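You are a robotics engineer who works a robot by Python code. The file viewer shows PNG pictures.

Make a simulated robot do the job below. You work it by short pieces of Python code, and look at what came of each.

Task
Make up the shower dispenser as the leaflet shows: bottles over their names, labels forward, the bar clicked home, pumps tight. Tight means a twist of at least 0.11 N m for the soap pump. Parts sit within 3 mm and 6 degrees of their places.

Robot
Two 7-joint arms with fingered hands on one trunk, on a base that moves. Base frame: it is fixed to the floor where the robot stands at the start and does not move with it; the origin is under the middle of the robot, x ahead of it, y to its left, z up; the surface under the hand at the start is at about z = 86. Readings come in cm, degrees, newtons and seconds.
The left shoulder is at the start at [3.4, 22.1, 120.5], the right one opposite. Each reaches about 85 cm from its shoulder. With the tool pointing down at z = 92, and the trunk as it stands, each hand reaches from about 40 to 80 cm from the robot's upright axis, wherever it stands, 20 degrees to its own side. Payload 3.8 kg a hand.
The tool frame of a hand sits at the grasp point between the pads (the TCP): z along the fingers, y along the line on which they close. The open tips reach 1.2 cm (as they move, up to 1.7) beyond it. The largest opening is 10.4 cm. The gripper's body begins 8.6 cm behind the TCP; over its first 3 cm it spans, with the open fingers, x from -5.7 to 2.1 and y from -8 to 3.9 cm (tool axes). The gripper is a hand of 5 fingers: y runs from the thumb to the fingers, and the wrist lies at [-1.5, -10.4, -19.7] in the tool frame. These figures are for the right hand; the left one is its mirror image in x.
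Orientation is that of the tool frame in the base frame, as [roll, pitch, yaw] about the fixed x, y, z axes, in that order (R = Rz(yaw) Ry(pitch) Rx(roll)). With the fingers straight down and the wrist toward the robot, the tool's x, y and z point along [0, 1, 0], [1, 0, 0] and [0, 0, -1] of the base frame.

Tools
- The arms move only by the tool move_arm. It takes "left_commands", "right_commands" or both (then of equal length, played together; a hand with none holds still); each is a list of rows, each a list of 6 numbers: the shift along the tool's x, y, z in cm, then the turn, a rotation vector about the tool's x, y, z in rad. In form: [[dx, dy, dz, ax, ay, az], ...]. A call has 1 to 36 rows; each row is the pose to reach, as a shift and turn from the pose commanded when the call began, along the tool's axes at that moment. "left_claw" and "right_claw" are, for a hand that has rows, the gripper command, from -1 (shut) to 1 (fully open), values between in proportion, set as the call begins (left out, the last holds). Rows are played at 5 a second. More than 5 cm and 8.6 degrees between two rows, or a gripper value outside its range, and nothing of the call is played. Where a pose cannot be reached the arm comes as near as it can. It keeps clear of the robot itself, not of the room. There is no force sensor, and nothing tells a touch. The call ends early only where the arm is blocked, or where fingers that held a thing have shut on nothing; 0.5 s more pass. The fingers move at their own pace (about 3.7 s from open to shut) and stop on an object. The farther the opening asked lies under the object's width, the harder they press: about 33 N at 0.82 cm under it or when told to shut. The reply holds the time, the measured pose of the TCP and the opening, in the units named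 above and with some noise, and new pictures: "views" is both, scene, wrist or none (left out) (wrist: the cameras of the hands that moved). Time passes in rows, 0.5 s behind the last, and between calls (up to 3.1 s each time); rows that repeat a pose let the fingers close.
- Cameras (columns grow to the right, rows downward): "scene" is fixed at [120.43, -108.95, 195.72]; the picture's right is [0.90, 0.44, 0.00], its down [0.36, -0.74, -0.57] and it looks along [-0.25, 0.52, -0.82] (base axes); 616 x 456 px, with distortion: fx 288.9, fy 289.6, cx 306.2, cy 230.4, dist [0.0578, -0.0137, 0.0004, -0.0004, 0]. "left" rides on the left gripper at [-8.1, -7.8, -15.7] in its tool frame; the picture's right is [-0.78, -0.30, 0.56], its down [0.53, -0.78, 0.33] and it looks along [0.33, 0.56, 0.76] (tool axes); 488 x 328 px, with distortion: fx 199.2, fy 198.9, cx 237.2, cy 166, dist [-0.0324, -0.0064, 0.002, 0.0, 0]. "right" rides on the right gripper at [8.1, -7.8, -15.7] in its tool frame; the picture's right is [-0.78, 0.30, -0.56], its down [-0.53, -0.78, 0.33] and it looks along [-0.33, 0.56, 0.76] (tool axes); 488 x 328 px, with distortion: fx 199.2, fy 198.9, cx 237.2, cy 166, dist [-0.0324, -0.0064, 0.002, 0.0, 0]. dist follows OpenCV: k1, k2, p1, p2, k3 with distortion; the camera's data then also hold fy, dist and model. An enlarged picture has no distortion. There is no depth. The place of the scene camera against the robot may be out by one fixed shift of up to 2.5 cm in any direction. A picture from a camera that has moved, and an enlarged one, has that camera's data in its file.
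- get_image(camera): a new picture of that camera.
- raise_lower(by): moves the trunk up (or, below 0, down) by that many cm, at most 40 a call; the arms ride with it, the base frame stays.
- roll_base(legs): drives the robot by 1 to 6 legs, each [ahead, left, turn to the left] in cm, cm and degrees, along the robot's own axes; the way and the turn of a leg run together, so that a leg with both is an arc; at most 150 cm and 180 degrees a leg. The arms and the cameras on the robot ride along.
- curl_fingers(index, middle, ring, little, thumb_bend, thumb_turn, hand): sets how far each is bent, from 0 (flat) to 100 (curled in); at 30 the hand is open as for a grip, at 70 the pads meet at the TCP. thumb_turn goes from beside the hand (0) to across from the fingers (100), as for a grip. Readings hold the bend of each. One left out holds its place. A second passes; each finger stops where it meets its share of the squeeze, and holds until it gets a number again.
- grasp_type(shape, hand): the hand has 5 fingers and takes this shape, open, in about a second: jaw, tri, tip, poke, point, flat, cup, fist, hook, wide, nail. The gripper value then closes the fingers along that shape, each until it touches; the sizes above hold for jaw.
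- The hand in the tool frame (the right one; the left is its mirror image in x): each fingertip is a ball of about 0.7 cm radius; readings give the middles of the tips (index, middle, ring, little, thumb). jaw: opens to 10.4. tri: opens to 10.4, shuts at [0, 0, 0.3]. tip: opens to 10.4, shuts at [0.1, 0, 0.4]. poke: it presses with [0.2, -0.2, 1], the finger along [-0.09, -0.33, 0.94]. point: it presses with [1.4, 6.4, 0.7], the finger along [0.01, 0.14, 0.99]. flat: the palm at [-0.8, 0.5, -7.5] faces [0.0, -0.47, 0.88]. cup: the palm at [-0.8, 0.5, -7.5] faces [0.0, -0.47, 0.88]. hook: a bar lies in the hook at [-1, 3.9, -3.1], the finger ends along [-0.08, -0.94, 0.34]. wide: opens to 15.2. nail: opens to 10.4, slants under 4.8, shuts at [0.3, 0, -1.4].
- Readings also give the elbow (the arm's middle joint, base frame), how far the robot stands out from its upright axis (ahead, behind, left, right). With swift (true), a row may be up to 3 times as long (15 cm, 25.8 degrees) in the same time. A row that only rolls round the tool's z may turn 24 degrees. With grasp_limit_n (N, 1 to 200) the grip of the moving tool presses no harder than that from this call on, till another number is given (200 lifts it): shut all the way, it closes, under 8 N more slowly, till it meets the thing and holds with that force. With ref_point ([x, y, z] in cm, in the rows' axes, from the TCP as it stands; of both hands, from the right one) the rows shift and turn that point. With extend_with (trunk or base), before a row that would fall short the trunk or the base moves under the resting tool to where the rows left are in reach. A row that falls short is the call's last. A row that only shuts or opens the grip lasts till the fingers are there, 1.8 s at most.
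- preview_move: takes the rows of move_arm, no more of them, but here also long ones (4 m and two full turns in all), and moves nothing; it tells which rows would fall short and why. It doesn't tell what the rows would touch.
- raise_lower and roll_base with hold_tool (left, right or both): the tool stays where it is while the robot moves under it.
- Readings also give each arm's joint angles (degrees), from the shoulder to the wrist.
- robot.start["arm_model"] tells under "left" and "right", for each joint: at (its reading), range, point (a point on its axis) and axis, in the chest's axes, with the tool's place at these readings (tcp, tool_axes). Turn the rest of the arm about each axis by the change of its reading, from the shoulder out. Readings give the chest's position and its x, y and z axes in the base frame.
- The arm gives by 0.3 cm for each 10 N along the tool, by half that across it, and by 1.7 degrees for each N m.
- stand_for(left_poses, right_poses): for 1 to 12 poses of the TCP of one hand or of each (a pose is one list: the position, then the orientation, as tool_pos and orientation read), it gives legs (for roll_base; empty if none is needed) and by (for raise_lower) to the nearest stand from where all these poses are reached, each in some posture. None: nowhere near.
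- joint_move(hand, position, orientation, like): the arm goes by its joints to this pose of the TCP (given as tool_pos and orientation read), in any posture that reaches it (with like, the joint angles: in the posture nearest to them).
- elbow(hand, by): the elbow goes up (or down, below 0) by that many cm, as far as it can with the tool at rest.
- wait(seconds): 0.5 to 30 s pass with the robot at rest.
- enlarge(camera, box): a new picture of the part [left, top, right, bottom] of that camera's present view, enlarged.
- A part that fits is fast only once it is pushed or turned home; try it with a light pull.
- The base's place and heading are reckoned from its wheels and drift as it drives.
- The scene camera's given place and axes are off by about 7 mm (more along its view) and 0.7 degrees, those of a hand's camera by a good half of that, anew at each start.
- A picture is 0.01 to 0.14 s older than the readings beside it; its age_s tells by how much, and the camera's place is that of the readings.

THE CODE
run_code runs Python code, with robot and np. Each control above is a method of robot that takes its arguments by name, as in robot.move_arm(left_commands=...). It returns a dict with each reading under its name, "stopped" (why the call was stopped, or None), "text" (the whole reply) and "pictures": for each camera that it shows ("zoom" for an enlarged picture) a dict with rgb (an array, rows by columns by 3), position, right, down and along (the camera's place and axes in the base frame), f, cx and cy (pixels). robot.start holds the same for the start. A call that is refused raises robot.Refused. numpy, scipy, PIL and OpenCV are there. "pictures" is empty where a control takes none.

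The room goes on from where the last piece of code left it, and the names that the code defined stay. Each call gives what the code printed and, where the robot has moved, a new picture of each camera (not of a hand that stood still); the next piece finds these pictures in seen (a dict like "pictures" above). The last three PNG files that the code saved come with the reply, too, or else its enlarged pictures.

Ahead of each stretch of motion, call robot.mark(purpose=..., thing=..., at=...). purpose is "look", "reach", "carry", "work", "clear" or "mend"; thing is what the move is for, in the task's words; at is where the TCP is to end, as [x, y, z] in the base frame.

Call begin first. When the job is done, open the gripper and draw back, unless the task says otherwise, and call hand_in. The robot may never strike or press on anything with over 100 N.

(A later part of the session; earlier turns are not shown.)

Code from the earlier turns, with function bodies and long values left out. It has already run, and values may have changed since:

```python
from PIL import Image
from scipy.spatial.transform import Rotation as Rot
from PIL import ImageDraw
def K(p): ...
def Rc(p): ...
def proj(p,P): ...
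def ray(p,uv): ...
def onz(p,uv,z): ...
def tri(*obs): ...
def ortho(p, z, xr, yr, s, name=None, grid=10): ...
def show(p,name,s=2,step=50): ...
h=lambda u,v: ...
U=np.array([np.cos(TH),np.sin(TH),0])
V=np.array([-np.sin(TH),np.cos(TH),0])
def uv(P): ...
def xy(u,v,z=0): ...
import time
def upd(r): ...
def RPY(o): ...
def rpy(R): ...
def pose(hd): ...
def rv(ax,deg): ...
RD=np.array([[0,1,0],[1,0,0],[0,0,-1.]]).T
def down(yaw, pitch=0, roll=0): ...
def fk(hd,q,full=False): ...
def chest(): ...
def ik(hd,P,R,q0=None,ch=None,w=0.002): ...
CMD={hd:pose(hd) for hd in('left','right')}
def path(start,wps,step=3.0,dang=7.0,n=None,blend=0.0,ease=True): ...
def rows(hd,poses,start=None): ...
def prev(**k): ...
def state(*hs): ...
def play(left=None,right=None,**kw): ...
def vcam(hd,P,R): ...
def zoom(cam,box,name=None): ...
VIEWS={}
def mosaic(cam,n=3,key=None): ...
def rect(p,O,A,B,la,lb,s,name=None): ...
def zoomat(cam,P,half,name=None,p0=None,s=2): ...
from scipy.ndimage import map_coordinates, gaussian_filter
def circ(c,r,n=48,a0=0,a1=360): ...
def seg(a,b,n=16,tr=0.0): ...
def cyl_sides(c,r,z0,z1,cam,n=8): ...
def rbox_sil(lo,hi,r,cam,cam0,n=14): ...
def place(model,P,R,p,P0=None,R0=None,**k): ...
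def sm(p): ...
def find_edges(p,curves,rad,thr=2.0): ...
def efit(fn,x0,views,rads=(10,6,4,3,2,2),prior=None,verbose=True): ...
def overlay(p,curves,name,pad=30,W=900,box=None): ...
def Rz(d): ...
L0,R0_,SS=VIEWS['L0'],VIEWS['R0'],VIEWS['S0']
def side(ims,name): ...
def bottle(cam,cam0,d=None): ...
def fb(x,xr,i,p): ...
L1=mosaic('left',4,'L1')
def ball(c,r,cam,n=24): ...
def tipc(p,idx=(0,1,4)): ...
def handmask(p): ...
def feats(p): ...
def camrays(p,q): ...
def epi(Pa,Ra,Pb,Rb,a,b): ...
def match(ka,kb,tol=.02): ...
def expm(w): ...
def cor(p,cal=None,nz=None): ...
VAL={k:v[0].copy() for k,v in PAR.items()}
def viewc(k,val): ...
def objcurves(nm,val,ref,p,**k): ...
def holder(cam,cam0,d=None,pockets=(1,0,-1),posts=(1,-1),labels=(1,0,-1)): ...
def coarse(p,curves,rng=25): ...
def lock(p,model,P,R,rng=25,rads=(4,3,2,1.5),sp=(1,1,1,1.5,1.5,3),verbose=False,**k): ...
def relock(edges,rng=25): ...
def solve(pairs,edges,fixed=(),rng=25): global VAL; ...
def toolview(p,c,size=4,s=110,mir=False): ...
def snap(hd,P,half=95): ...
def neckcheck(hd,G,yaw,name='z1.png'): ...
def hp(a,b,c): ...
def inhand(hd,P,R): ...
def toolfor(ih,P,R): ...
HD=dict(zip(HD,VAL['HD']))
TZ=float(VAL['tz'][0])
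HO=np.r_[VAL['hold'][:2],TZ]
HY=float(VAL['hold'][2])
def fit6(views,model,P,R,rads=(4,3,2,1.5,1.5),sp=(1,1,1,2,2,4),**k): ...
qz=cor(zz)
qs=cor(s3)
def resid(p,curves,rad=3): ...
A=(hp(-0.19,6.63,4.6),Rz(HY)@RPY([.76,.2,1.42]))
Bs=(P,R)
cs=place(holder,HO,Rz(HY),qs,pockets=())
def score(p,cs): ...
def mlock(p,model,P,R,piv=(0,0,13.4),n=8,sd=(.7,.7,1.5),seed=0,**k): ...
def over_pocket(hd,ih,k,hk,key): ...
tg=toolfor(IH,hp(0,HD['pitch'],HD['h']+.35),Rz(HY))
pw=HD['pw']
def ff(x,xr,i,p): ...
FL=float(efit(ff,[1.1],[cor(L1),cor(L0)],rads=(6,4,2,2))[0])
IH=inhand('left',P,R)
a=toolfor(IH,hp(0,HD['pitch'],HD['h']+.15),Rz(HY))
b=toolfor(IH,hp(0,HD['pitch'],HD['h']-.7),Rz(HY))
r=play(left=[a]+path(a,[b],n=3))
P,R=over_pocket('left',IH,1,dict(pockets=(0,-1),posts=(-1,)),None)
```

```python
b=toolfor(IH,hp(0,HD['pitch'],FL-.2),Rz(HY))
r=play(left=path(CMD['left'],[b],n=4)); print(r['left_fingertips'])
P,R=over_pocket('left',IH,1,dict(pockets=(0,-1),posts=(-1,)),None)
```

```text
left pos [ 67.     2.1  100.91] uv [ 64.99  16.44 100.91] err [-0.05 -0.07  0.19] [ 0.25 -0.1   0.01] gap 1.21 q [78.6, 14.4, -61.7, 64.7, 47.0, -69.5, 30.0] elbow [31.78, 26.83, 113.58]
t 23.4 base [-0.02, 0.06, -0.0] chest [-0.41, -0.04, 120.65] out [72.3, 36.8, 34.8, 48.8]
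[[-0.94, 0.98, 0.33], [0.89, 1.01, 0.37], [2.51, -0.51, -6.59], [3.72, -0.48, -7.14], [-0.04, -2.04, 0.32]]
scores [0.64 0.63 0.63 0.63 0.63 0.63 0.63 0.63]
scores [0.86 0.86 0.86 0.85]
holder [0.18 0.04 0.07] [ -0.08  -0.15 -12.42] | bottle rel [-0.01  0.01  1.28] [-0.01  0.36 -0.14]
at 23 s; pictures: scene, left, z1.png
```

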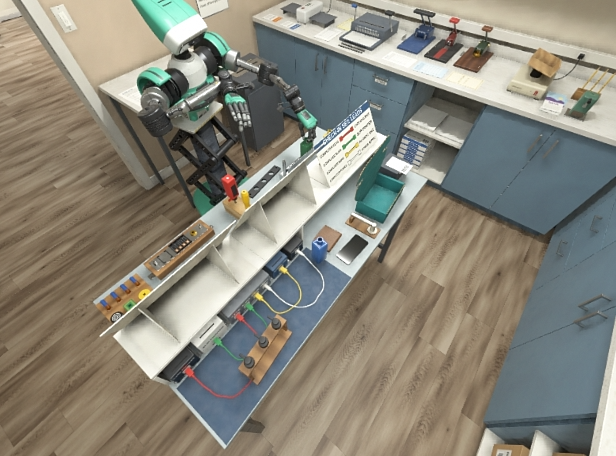

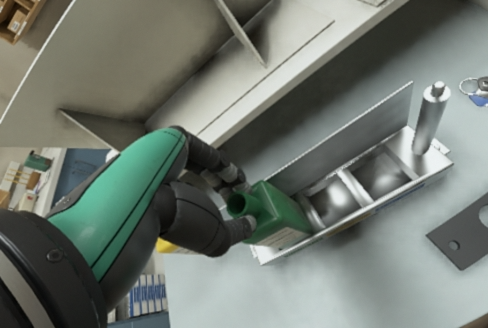

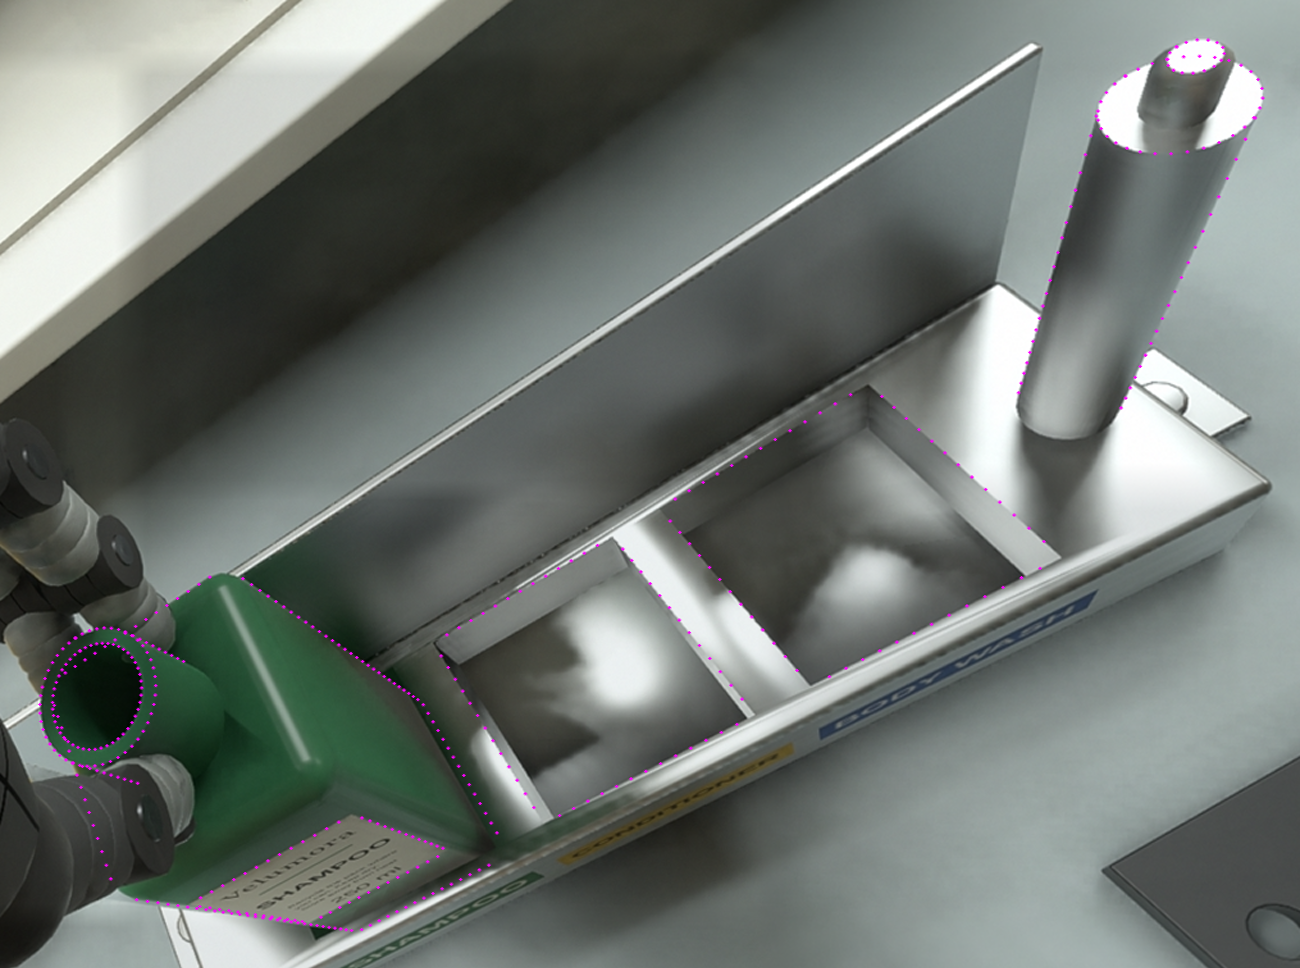

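```python
robot.mark(purpose='clear',thing='shampoo bottle',at=(CMD['left'][0]+[0,0,4]).tolist())
r=play(left=[CMD['left']],left_claw=0.0)
Y=np.r_[VAL['yellow'][:2],TZ]; Rg=down(-13.3); Pg=Y+[0.15,-.05,13.9]
robot.mark(purpose='reach',thing='conditioner bottle',at=Pg.tolist())
r=play(left=path(CMD['left'],[(CMD['left'][0]+[0,0,4.5],CMD['left'][1]),(Pg+[0,0,5.5],Rg),(Pg+[0,0,3],Rg)],step=2.2,blend=2))
p,P,R=neckcheck('left',Y,-13.3)
if np.linalg.norm(P-Y)<.5:
    r=play(left=path(CMD['left'],[(Pg,Rg)],n=3)); p,P,R=neckcheck('left',Y,-13.3)
```

```text
left pos [ 67.04   2.29 100.82] uv [ 64.98  16.63 100.82] err [-0.01  0.12  0.1 ] [ 0.25 -0.1   0.01] gap 5.18 q [78.5, 14.4, -61.8, 64.7, 46.9, -69.4, 30.0] elbow [31.78, 26.83, 113.58]
t 25.0 base [-0.02, 0.06, -0.0] chest [-0.47, -0.06, 120.7] out [73.9, 36.8, 34.8, 48.8]
left pos [ 74.78  14.44 102.79] uv [ 69.93  30.16 102.79] err [-0.15  0.07  0.05] [-0.05 -0.19  0.1 ] gap 5.18 q [88.2, 8.2, -53.8, 27.3, 54.8, -62.1, 0.9] elbow [32.73, 24.12, 118.75]
t 28.1 base [-0.02, 0.06, -0.0] chest [-0.47, -0.04, 120.7] out [81.7, 36.8, 34.1, 48.8]
fit: n 375 inl 0.91 med 0.24
base [74.78 14.09 86.03] [  0.01  -0.11 -13.42] neck in tool [-0.3  -0.1   3.31]
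left pos [74.89 14.35 99.77] uv [70.06 30.1  99.77] err [-0.04 -0.02  0.03] [-0.05 -0.19  0.2 ] gap 5.18 q [85.5, 8.1, -53.7, 27.3, 54.1, -59.6, 0.9] elbow [32.79, 23.84, 117.31]
t 29.1 base [-0.02, 0.06, -0.0] chest [-0.46, -0.05, 120.7] out [81.8, 36.8, 34.1, 48.8]
fit: n 367 inl 0.9 med 0.24
base [74.81 14.22 85.94] [  0.07  -0.09 -13.41] neck in tool [-0.19 -0.1   0.4 ]
at 29 s; pictures: scene, left, z1.png
```

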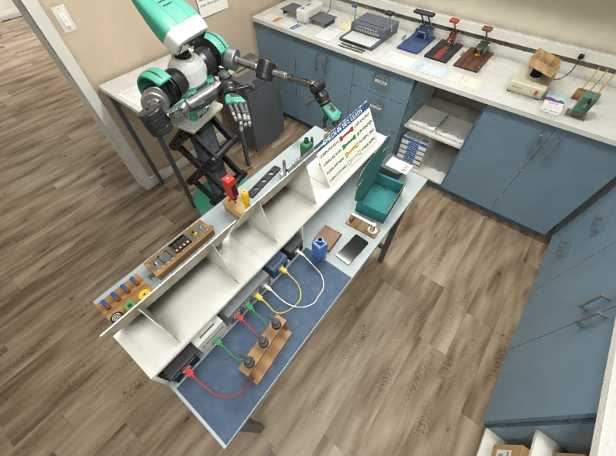

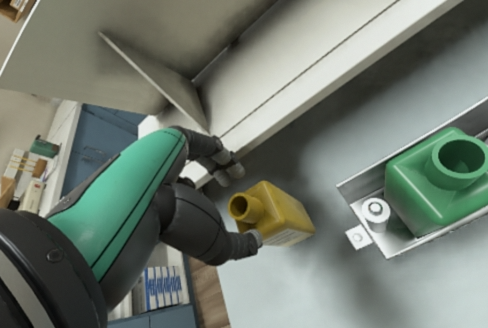

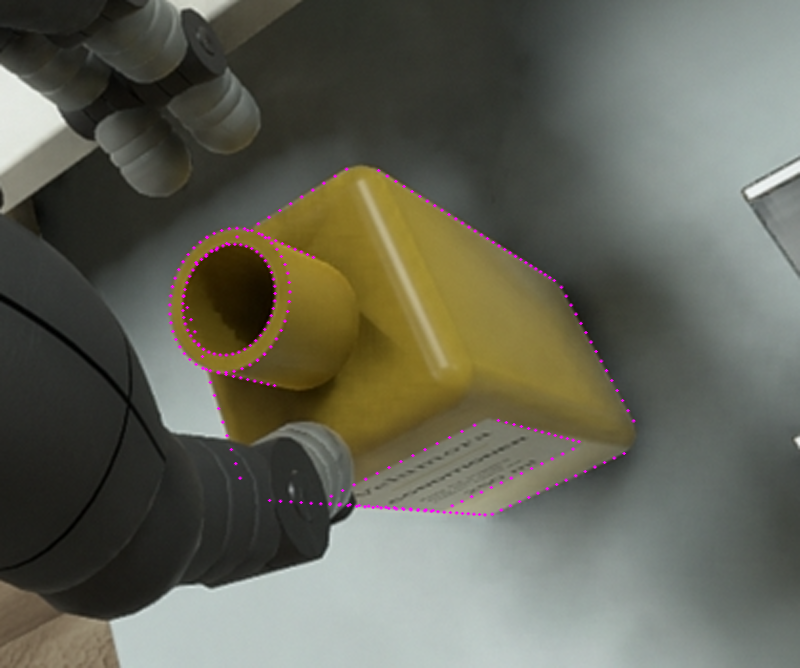

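```python
r=play(left=[CMD['left']],left_claw=-1,grasp_limit_n=14); print(r['left_fingertips'],r['left_bend'])
p,Pb,Rb=neckcheck('left',Y,-13.3)
assert r['left_finger_gap']>.8
IH=inhand('left',np.r_[Pb[:2],TZ+.05],Rb)
tg=toolfor(IH,hp(0,0,HD['h']+.6),Rz(HY))
robot.mark(purpose='carry',thing='conditioner bottle',at=(tg[0]-[0,0,3]).tolist())
w1=(CMD['left'][0]+[-.5,0,3],CMD['left'][1]); w2=toolfor(IH,hp(-7.5,18,HD['h']+2),Rz(HY)); w3=toolfor(IH,hp(-8,0,HD['h']+2),Rz(HY))
pl=path(CMD['left'],[w1,w2,w3,tg],step=2.2,dang=4,blend=2.8); print(len(pl))
r=play(left=pl); print(r['left_fingertips'])
HK=dict(pockets=(-1,),posts=(-1,))
P,R=over_pocket('left',IH,0,HK,'L5')
```

```text
left pos [74.9  14.35 99.74] uv [70.07 30.1  99.74] err [-0.03 -0.02  0.  ] [ 0.05 -0.22  0.1 ] gap 1.71 q [85.5, 8.2, -53.7, 27.4, 54.1, -59.5, 0.9] elbow [32.79, 23.84, 117.31]
t 31.4 base [-0.02, 0.06, -0.0] chest [-0.47, -0.05, 120.7] out [80.4, 36.8, 34.1, 48.8]
[[-0.83, 1.54, 0.41], [0.93, 1.26, 0.34], [2.53, -0.73, -5.99], [3.55, -0.79, -6.58], [0.01, -1.49, 0.26]] [63.0, 66.0, 98.0, 99.0, 63.0, 100.0]
fit: n 297 inl 0.75 med 0.25
base [75.83 14.16 85.63] [  0.19  -0.37 -13.48] neck in tool [-0.05  0.84  0.71]
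25
left pos [ 64.74  -3.87 104.03] uv [ 64.06  10.12 104.03] err [-0.09  0.04  0.09] [-0.05 -0.16  0.21] gap 1.5 q [82.5, 5.7, -62.3, 62.0, 43.9, -76.9, 37.0] elbow [32.26, 22.19, 115.68]
t 36.9 base [-0.02, 0.06, -0.0] chest [-0.62, 0.01, 120.9] out [70.3, 36.8, 34.1, 48.8]
[[-0.83, 1.5, 0.38], [0.9, 1.27, 0.46], [2.46, -0.4, -6.58], [3.75, -0.68, -7.04], [-0.04, -1.67, 0.26]]
scores [0.52 0.51 0.5  0.5  0.42 0.4  0.39 0.38]
scores [0.88 0.88 0.87 0.59]
holder [ 0.03 -0.12  0.05] [ -0.02  -0.03 -12.44] | bottle rel [-0.24  0.6   4.08] [1.99 0.19 0.86]
at 37 s; pictures: scene, left, z1.png
```

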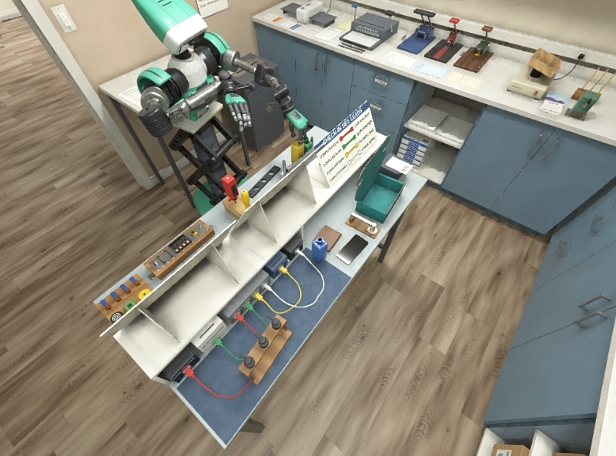

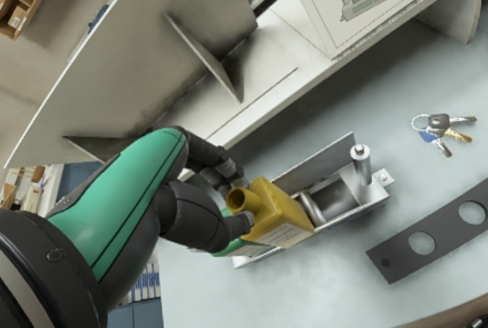

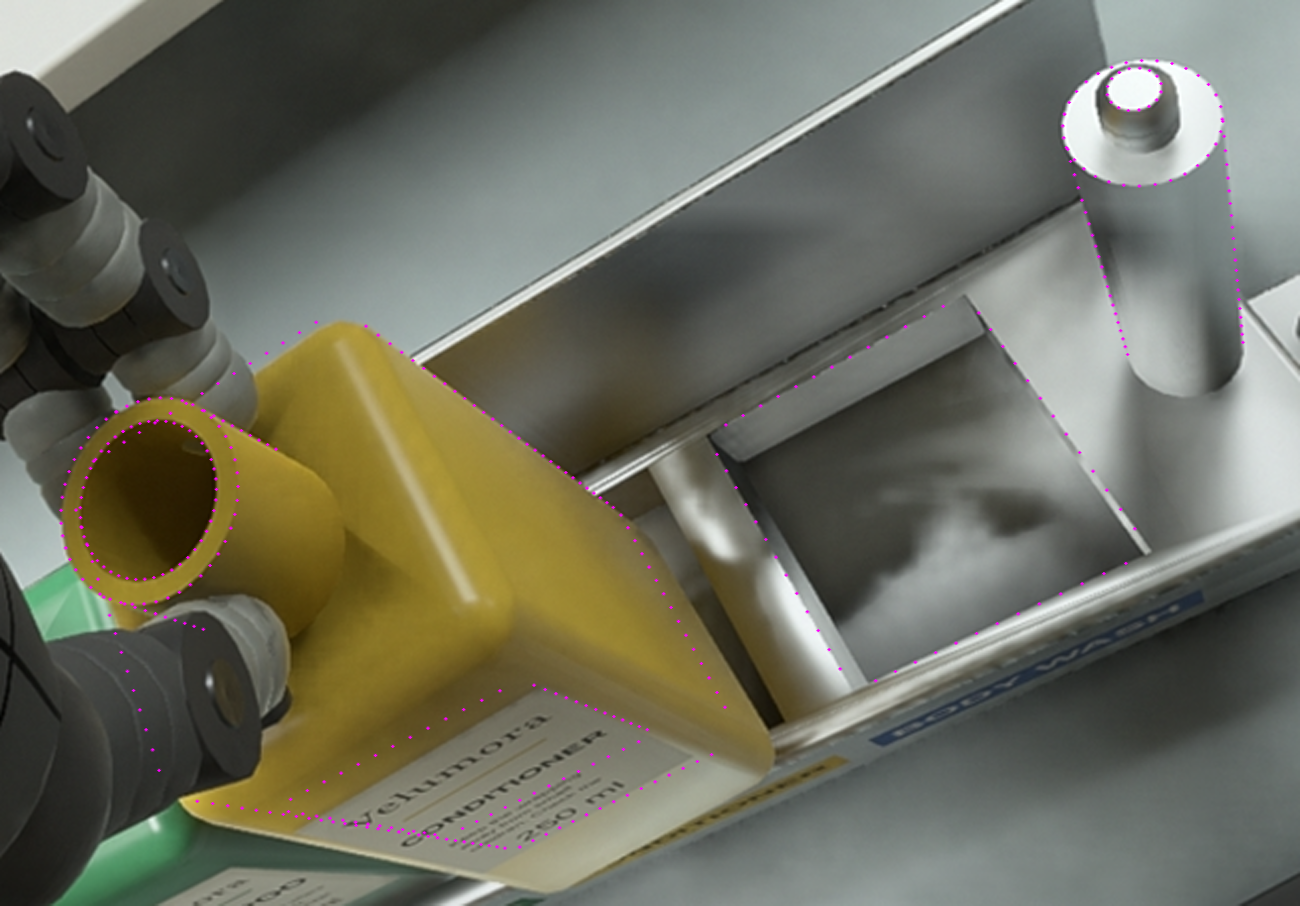

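```python
from scipy.optimize import differential_evolution
def gsearch(p,curves,piv,dp=(.7,.7,.5),dr=(5,5,8),seed=0):
    im=sm(p); X=np.vstack(curves); q0=proj(p,X)
    N=[]
    for c in curves:
        t=np.gradient(proj(p,c),axis=0); t/=np.linalg.norm(t,axis=1)[:,None]+1e-9; N.append(np.arctan2(t[:,0],-t[:,1]))
    b=(np.round(np.concatenate(N)/np.pi*12).astype(int))%12
    l=np.maximum(q0.min(0)-120,0).astype(int); hh=np.minimum(q0.max(0)+120,im.shape[1::-1]).astype(int)
    gy,gx=np.gradient(im[l[1]:hh[1],l[0]:hh[0]],axis=(0,1)); Mp=[]
    for k in range(12):
        c,s=np.cos(k*np.pi/12),np.sin(k*np.pi/12)
        Mp.append(gaussian_filter((np.linalg.norm(gx*c+gy*s,axis=2)-np.linalg.norm(gy*c-gx*s,axis=2)-.7).clip(0,4),1.3))
    Mp=np.array(Mp); Mp[:,[0,-1]]=0; Mp[:,:,[0,-1]]=0
    def f(x):
        x=x.T; Y=np.einsum('nij,kj->nki',Rot.from_rotvec(np.radians(x[:,3:])).as_matrix(),X-piv)+piv+x[:,None,:3]
        q=(proj(p,Y.reshape(-1,3))-l).round().astype(int).clip(0,hh-l-1).reshape(len(x),-1,2)
        return -Mp[b[None],q[...,1],q[...,0]].mean(1)
    s=differential_evolution(f,[(-a,a) for a in list(dp)+list(dr)],vectorized=True,updating='deferred',popsize=40,maxiter=120,tol=.005,seed=seed,polish=False,recombination=.9,x0=np.zeros(6))
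    return s.x
def glock(p,model,P,R,piv=(0,0,14.6),dp=(.7,.7,.5),dr=(5,5,8),n=4,sp=(1,1,1,1.5,1.5,3),**k):
    pv=P+R@np.array(piv,float); best=[]
    for i in range(n):
        x=gsearch(p,place(model,P,R,p,**k),pv,dp,dr,i); E=expm(x[3:])
        S=lock(p,model,pv+x[:3]+E@(P-pv),E@R,rng=0,rads=(5,3,2,1.5,1.5),sp=sp,**k); best.append((score(p,place(model,*S,p,**k)),S))
    best.sort(key=lambda t:-t[0]); print('scores',np.array([b[0] for b in best])); glock.score=best[0][0]; return best[0][1]
def over_pocket(hd,ih,k,hk,key=None,M=None):
    M=M or mosaic(hd,4,key); q=cor(M); T,RT=CMD[hd]
    Ph,Rh=glock(q,holder,HO,Rz(HY),piv=(0,0,6),dp=(.5,.5,.5),dr=(.4,.4,.4),sp=(.3,.3,.3,.2,.2,.2),n=2,**hk); Pb,Rb=glock(q,bottle,T+RT@ih[0],RT@ih[1])
    rel=Rh.T@(Pb-Ph); Rr=Rh.T@Rb
    print('holder',Ph-HO,rpy(Rh),'| bottle rel',rel-[0,k*HD['pitch'],0],rpy(Rr))
    overlay(q,place(bottle,Pb,Rb,q)+place(holder,Ph,Rh,q,**hk),'z1.png',W=1100)
    return HO+Rz(HY)@rel,Rz(HY)@Rr
def neckcheck(hd,G,yaw,name='z1.png'):
    p=snap(hd,CMD[hd][0]-[0,0,5]); q=cor(p); P,R=glock(q,bottle,G,Rz(yaw)); T,RT=CMD[hd]
    print('base',P,rpy(R),'neck in tool',RT.T@(P+R@[0,0,13.4]-T)); overlay(q,place(bottle,P,R,q),name,W=800,pad=80); return p,P,R
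IH0=(np.array([0,0,13.8]),RD.T)
t0=time.time(); P,R=over_pocket('left',IH0,0,HK,M=VIEWS['L5']); print(time.time()-t0)
```

```text
scores [0.87 0.86]
scores [0.68 0.68 0.68 0.68]
holder [ 0.02 -0.12  0.04] [ -0.02  -0.08 -12.35] | bottle rel [-1.18  0.13  4.43] [1.   3.26 3.6 ]
3.337357997894287
at 37 s; pictures: z1.png
```

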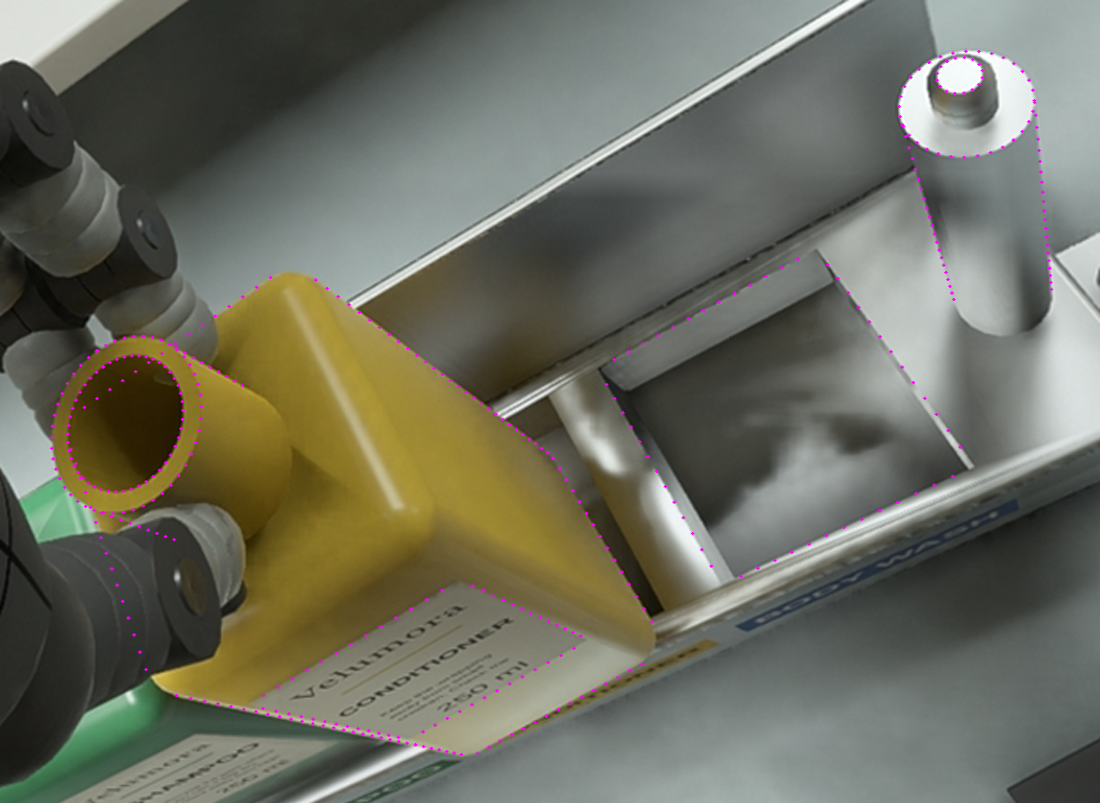

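```python
IH=inhand('left',P,R)
tg=toolfor(IH,hp(0,0,HD['h']+.35),Rz(HY))
r=play(left=path(CMD['left'],[tg],n=4)); print(r['left_fingertips'])
P,R=over_pocket('left',IH,0,HK)
```

```text
left pos [ 65.14  -3.93 103.61] uv [ 64.46  10.15 103.61] err [-0.1  -0.02  0.11] [-0.12 -0.02  0.11] gap 1.56 q [80.3, 8.2, -61.8, 65.5, 43.8, -72.5, 34.7] elbow [32.03, 23.79, 114.37]
t 38.0 base [-0.02, 0.06, -0.0] chest [-0.62, 0.0, 120.9] out [70.5, 36.8, 34.1, 48.8]
[[-0.9, 1.52, 0.24], [0.9, 1.27, 0.46], [2.46, -0.4, -6.58], [3.75, -0.68, -7.04], [-0.04, -1.67, 0.26]]
scores [0.84 0.84]
scores [0.66 0.66 0.66 0.66]
holder [ 0.03 -0.12 -0.04] [  0.04   0.03 -12.46] | bottle rel [ 0.07 -0.4   4.  ] [-1.49 -0.71 -1.01]
at 38 s; pictures: scene, left, z1.png
```

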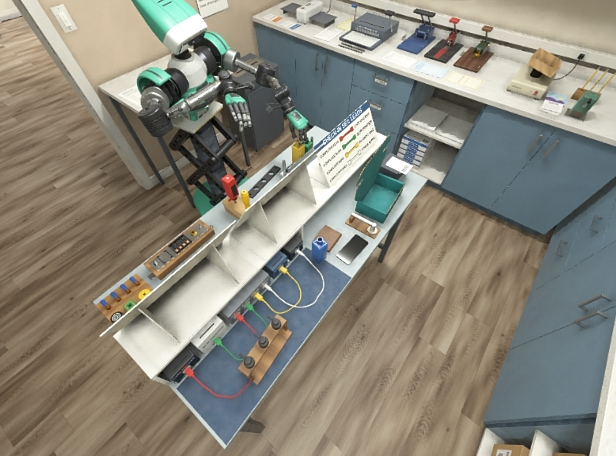

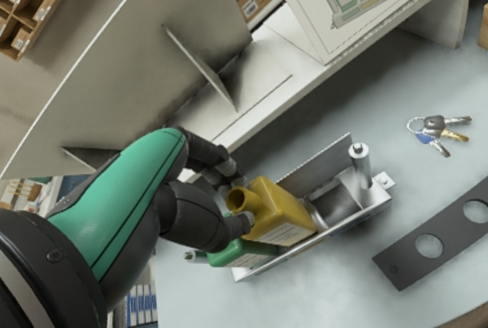

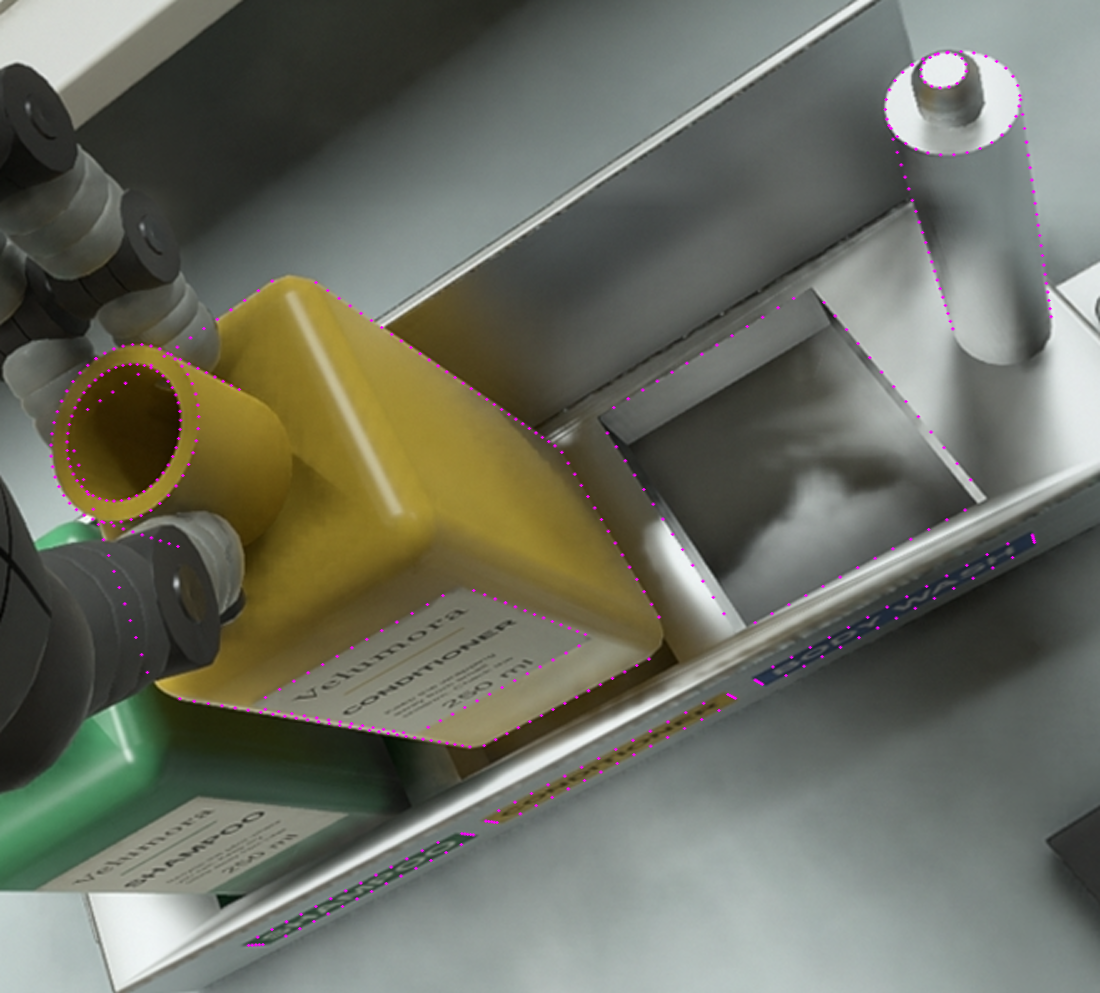

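```python
P,R=over_pocket('left',IH,0,HK)
```

```text
scores [0.84 0.84]
scores [0.67 0.67 0.67 0.67]
holder [ 0.03 -0.12 -0.04] [  0.04   0.04 -12.46] | bottle rel [ 0.07 -0.4   4.  ] [-1.5  -0.71 -1.01]
at 38 s; pictures: z1.png
```

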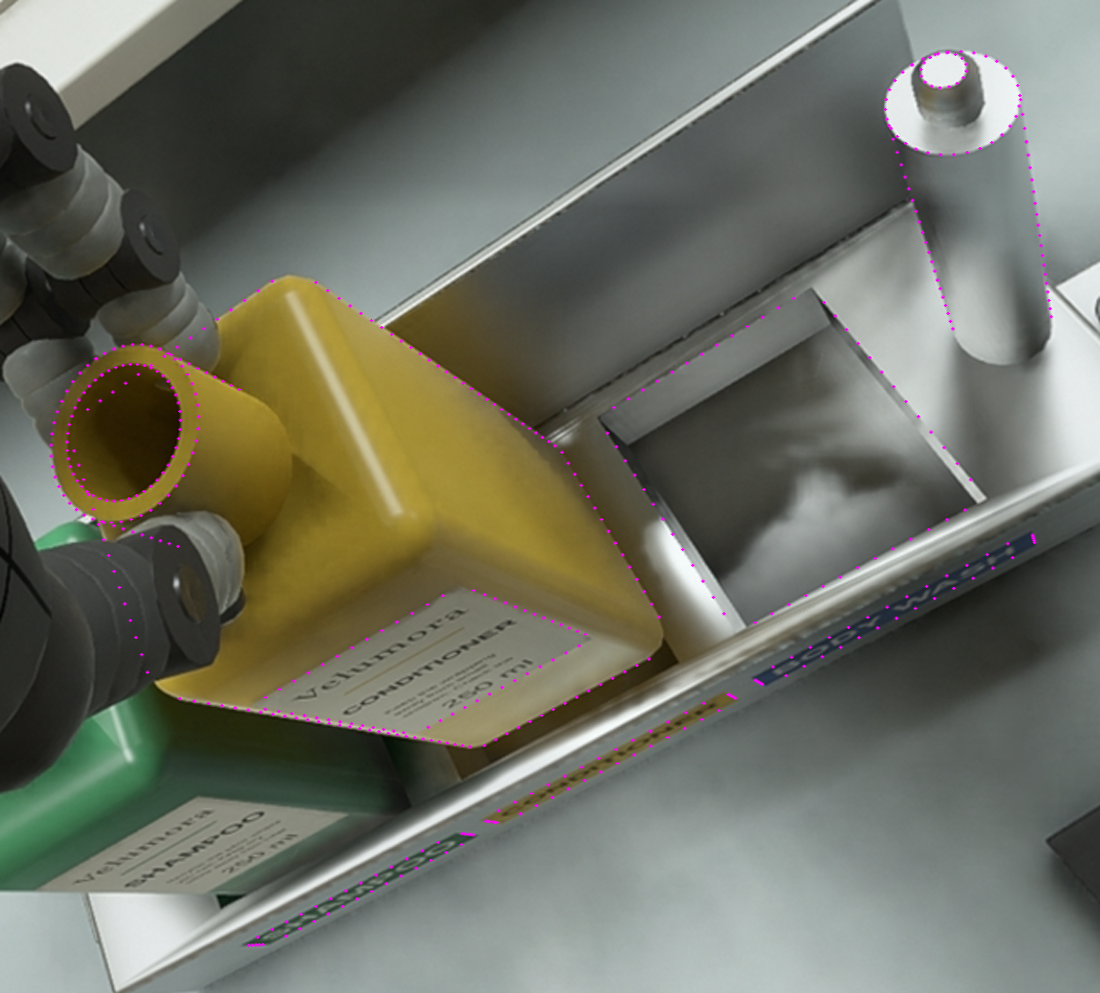

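```python
def aligned(P,R,k,tol=.13):
    e=Rz(HY).T@(P-HO)-[0,k*HD['pitch'],0]; return abs(e[:2]).max()<tol and abs(rpy(Rz(HY).T@R)).max()<1.0
IH=inhand('left',P,R)
r=play(left=path(CMD['left'],[toolfor(IH,hp(0,0,HD['h']+.2),Rz(HY))],n=3)); print(r['left_fingertips'])
P,R=over_pocket('left',IH,0,HK)
if aligned(P,R,0):
    IH=inhand('left',P,R)
    a=toolfor(IH,hp(0,0,HD['h']+.1),Rz(HY)); b=toolfor(IH,hp(0,0,HD['h']-.8),Rz(HY))
    r=play(left=[a]+path(a,[b],n=3)); print(r['left_fingertips'])
    P,R=over_pocket('left',IH,0,HK)
```

```text
left pos [ 65.19  -3.63 103.44] uv [ 64.45  10.45 103.44] err [-0.14  0.26  0.09] [-0.06  0.09  0.09] gap 1.52 q [81.1, 6.9, -62.4, 63.5, 43.2, -73.7, 34.9] elbow [32.33, 22.66, 114.89]
t 39.2 base [-0.02, 0.06, -0.0] chest [-0.61, 0.01, 120.9] out [70.7, 36.8, 34.1, 48.8]
[[-0.88, 1.52, 0.41], [0.9, 1.27, 0.46], [2.46, -0.4, -6.58], [3.75, -0.68, -7.04], [-0.06, -1.56, 0.32]]
scores [0.83 0.83]
scores [0.67 0.67 0.66 0.66]
holder [ 0.08 -0.14 -0.1 ] [ -0.08   0.01 -12.46] | bottle rel [-0.06  0.03  3.84] [-0.08  0.46  1.09]
at 39 s; pictures: scene, z1.png
```

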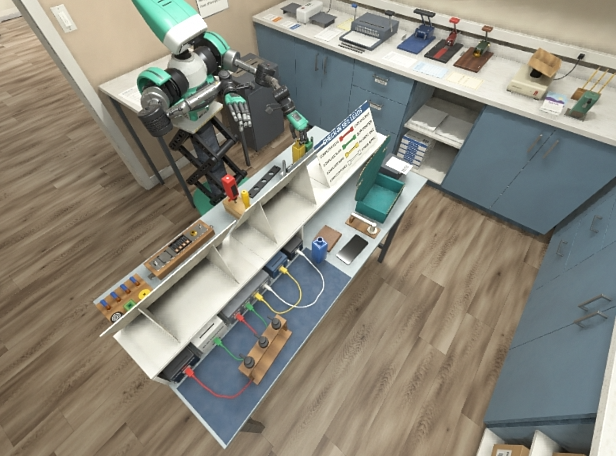

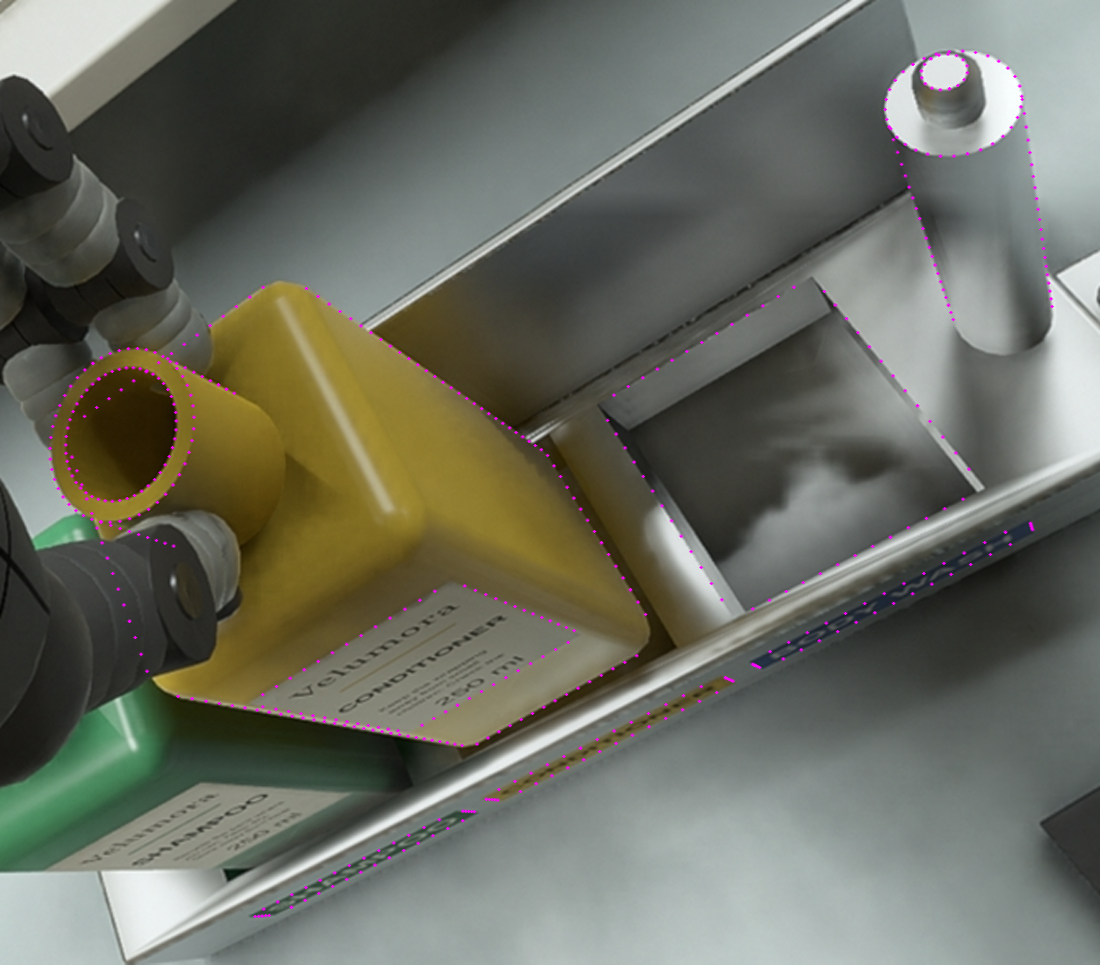

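```python
T,RT=CMD['left']; RT=Rz(-.6)@RT
r=play(left=path(CMD['left'],[(T+0.03*U+[0,0,-1.0],RT)],n=3)); print(r['left_fingertips'])
P,R=over_pocket('left',IH,0,HK)
if P[2]-TZ<3.15 and abs(rpy(Rz(HY).T@R)).max()<2:
    r=play(left=path(CMD['left'],[(CMD['left'][0]+[0,0,TZ+FL-.15-P[2]],RT)],n=4)); print(r['left_fingertips'])
    P,R=over_pocket('left',IH,0,HK)
```

```text
left pos [ 65.32  -3.82 102.44] uv [ 64.62  10.3  102.44] err [-0.04  0.08  0.09] [ 0.06 -0.25  0.29] gap 1.53 q [80.1, 7.2, -62.9, 64.1, 42.4, -72.6, 34.8] elbow [32.11, 23.58, 114.62]
t 40.4 base [-0.02, 0.06, -0.0] chest [-0.61, 0.0, 120.9] out [70.6, 36.8, 34.1, 48.8]
[[-0.88, 1.52, 0.41], [0.8, 1.3, 0.43], [2.46, -0.4, -6.58], [3.75, -0.68, -7.04], [-0.13, -1.47, 0.28]]
scores [0.84 0.84]
scores [0.66 0.66 0.66 0.66]
holder [ 0.07 -0.15  0.03] [  0.03  -0.   -12.48] | bottle rel [-0.05 -0.02  2.81] [0.06 0.51 1.69]
left pos [ 65.35  -3.73 100.97] uv [ 64.63  10.39 100.97] err [-0.01  0.17  0.3 ] [ 0.   -0.44 -0.01] gap 1.53 q [79.8, 7.9, -65.1, 64.1, 43.0, -70.6, 35.9] elbow [32.0, 23.37, 113.85]
t 41.6 base [-0.02, 0.06, -0.0] chest [-0.53, 0.03, 120.7] out [70.6, 36.8, 34.1, 48.8]
[[-0.88, 1.52, 0.41], [0.8, 1.3, 0.43], [2.46, -0.4, -6.58], [3.75, -0.68, -7.04], [-0.13, -1.47, 0.28]]
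scores [0.86 0.86]
scores [0.65 0.65 0.65 0.65]
holder [-0.02 -0.15  0.01] [  0.     0.03 -12.53] | bottle rel [-0.06 -0.04  1.3 ] [-0.06  0.53  1.26]
at 42 s; pictures: scene, left, z1.png
```

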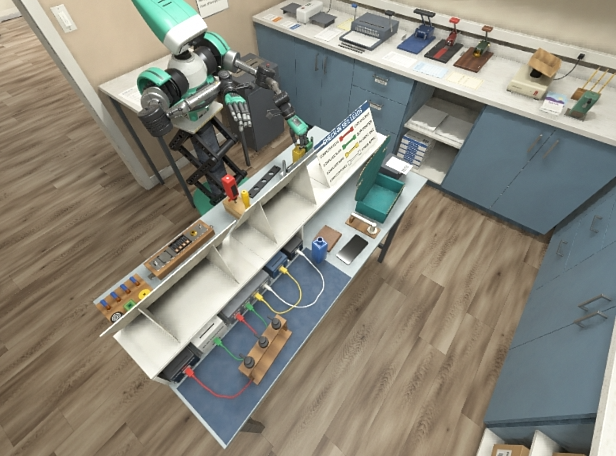

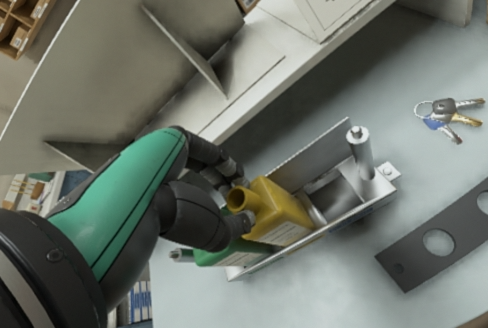

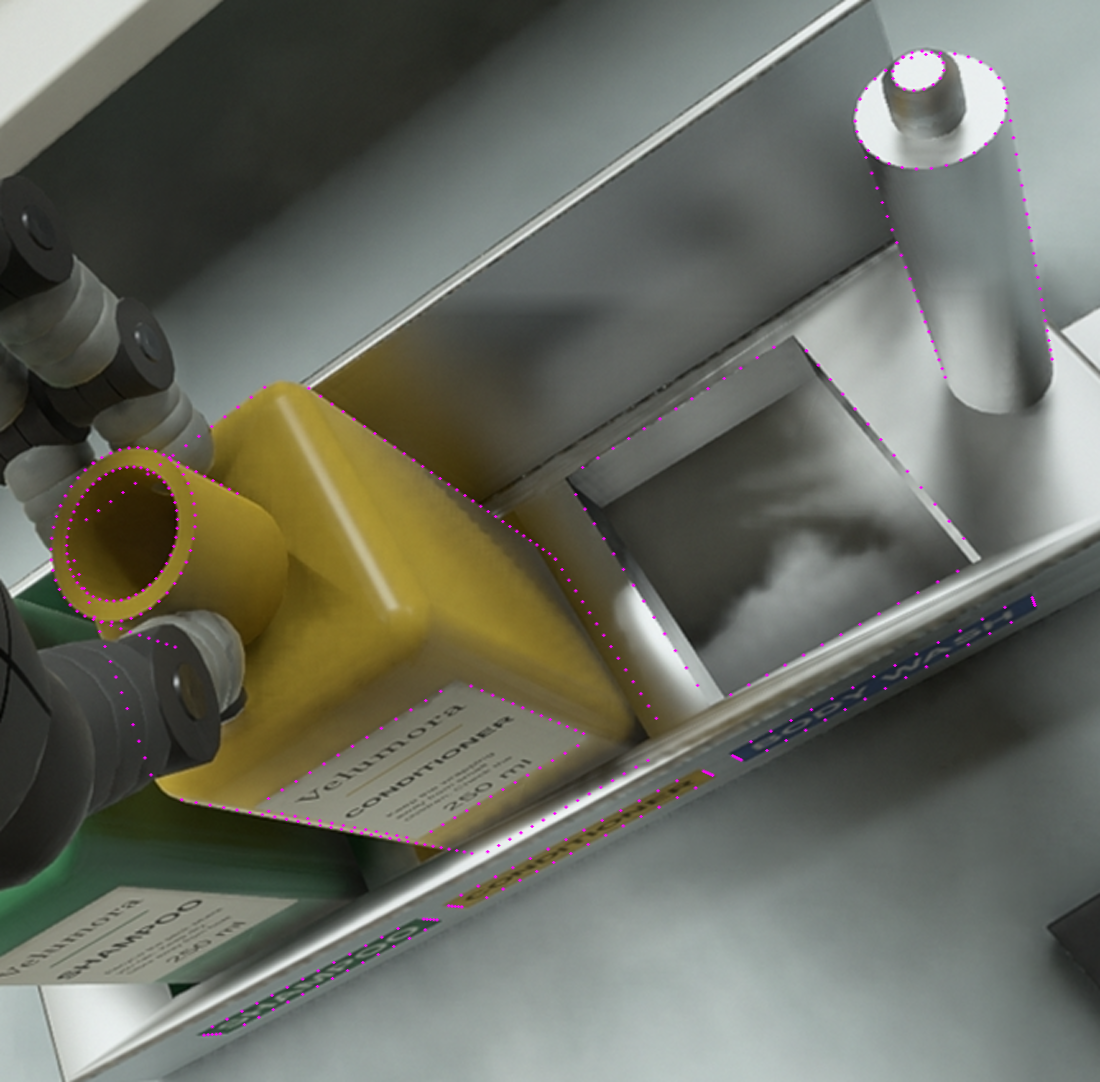

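```python
q=cor(VIEWS['R1'])
def level(p,az,el,fov,name,W=1200,H=800):
    a=Rz(az)@rv([0,1,0],-el); f=W/2/np.tan(np.radians(fov/2))
    v=dict(position=p['position'],right=-a[:,1],down=-a[:,2],along=a[:,0],f=f,cx=W/2,cy=H/2)
    v['rgb']=rect(p,p['position']+f*v['along']-W/2*v['right']-H/2*v['down'],v['right'],v['down'],W,H,1); show(v,name,1,100); return v
lv=level(q,-95,-20,100,'z1.png')
def plan(p,z,ur,vr,s,name,grid=20):
    im=rect(p,xy(ur[1],vr[1],z),-V,-U,vr[1]-vr[0],ur[1]-ur[0],s); I=Image.fromarray(im); d=ImageDraw.Draw(I,'RGBA')
    for x in np.arange(np.ceil(ur[0]/grid)*grid,ur[1],grid):
        v=(ur[1]-x)*s; d.line([(0,v),(I.width,v)],fill=(255,0,0,70)); d.text((2,v),'%g'%x,fill=(255,0,0,255))
    for y in np.arange(np.ceil(vr[0]/grid)*grid,vr[1],grid):
        u=(vr[1]-y)*s; d.line([(u,0),(u,I.height)],fill=(255,0,0,70)); d.text((u+1,2),'%g'%y,fill=(255,0,0,255))
    I.save(name)
plan(q,0,(-100,260),(-400,0),2.5,'z2.png'); plan(cor(SS),0,(-100,260),(-300,100),2.5,'z3.png')
```

```text
at 42 s; pictures: z1.png, z2.png, z3.png
```

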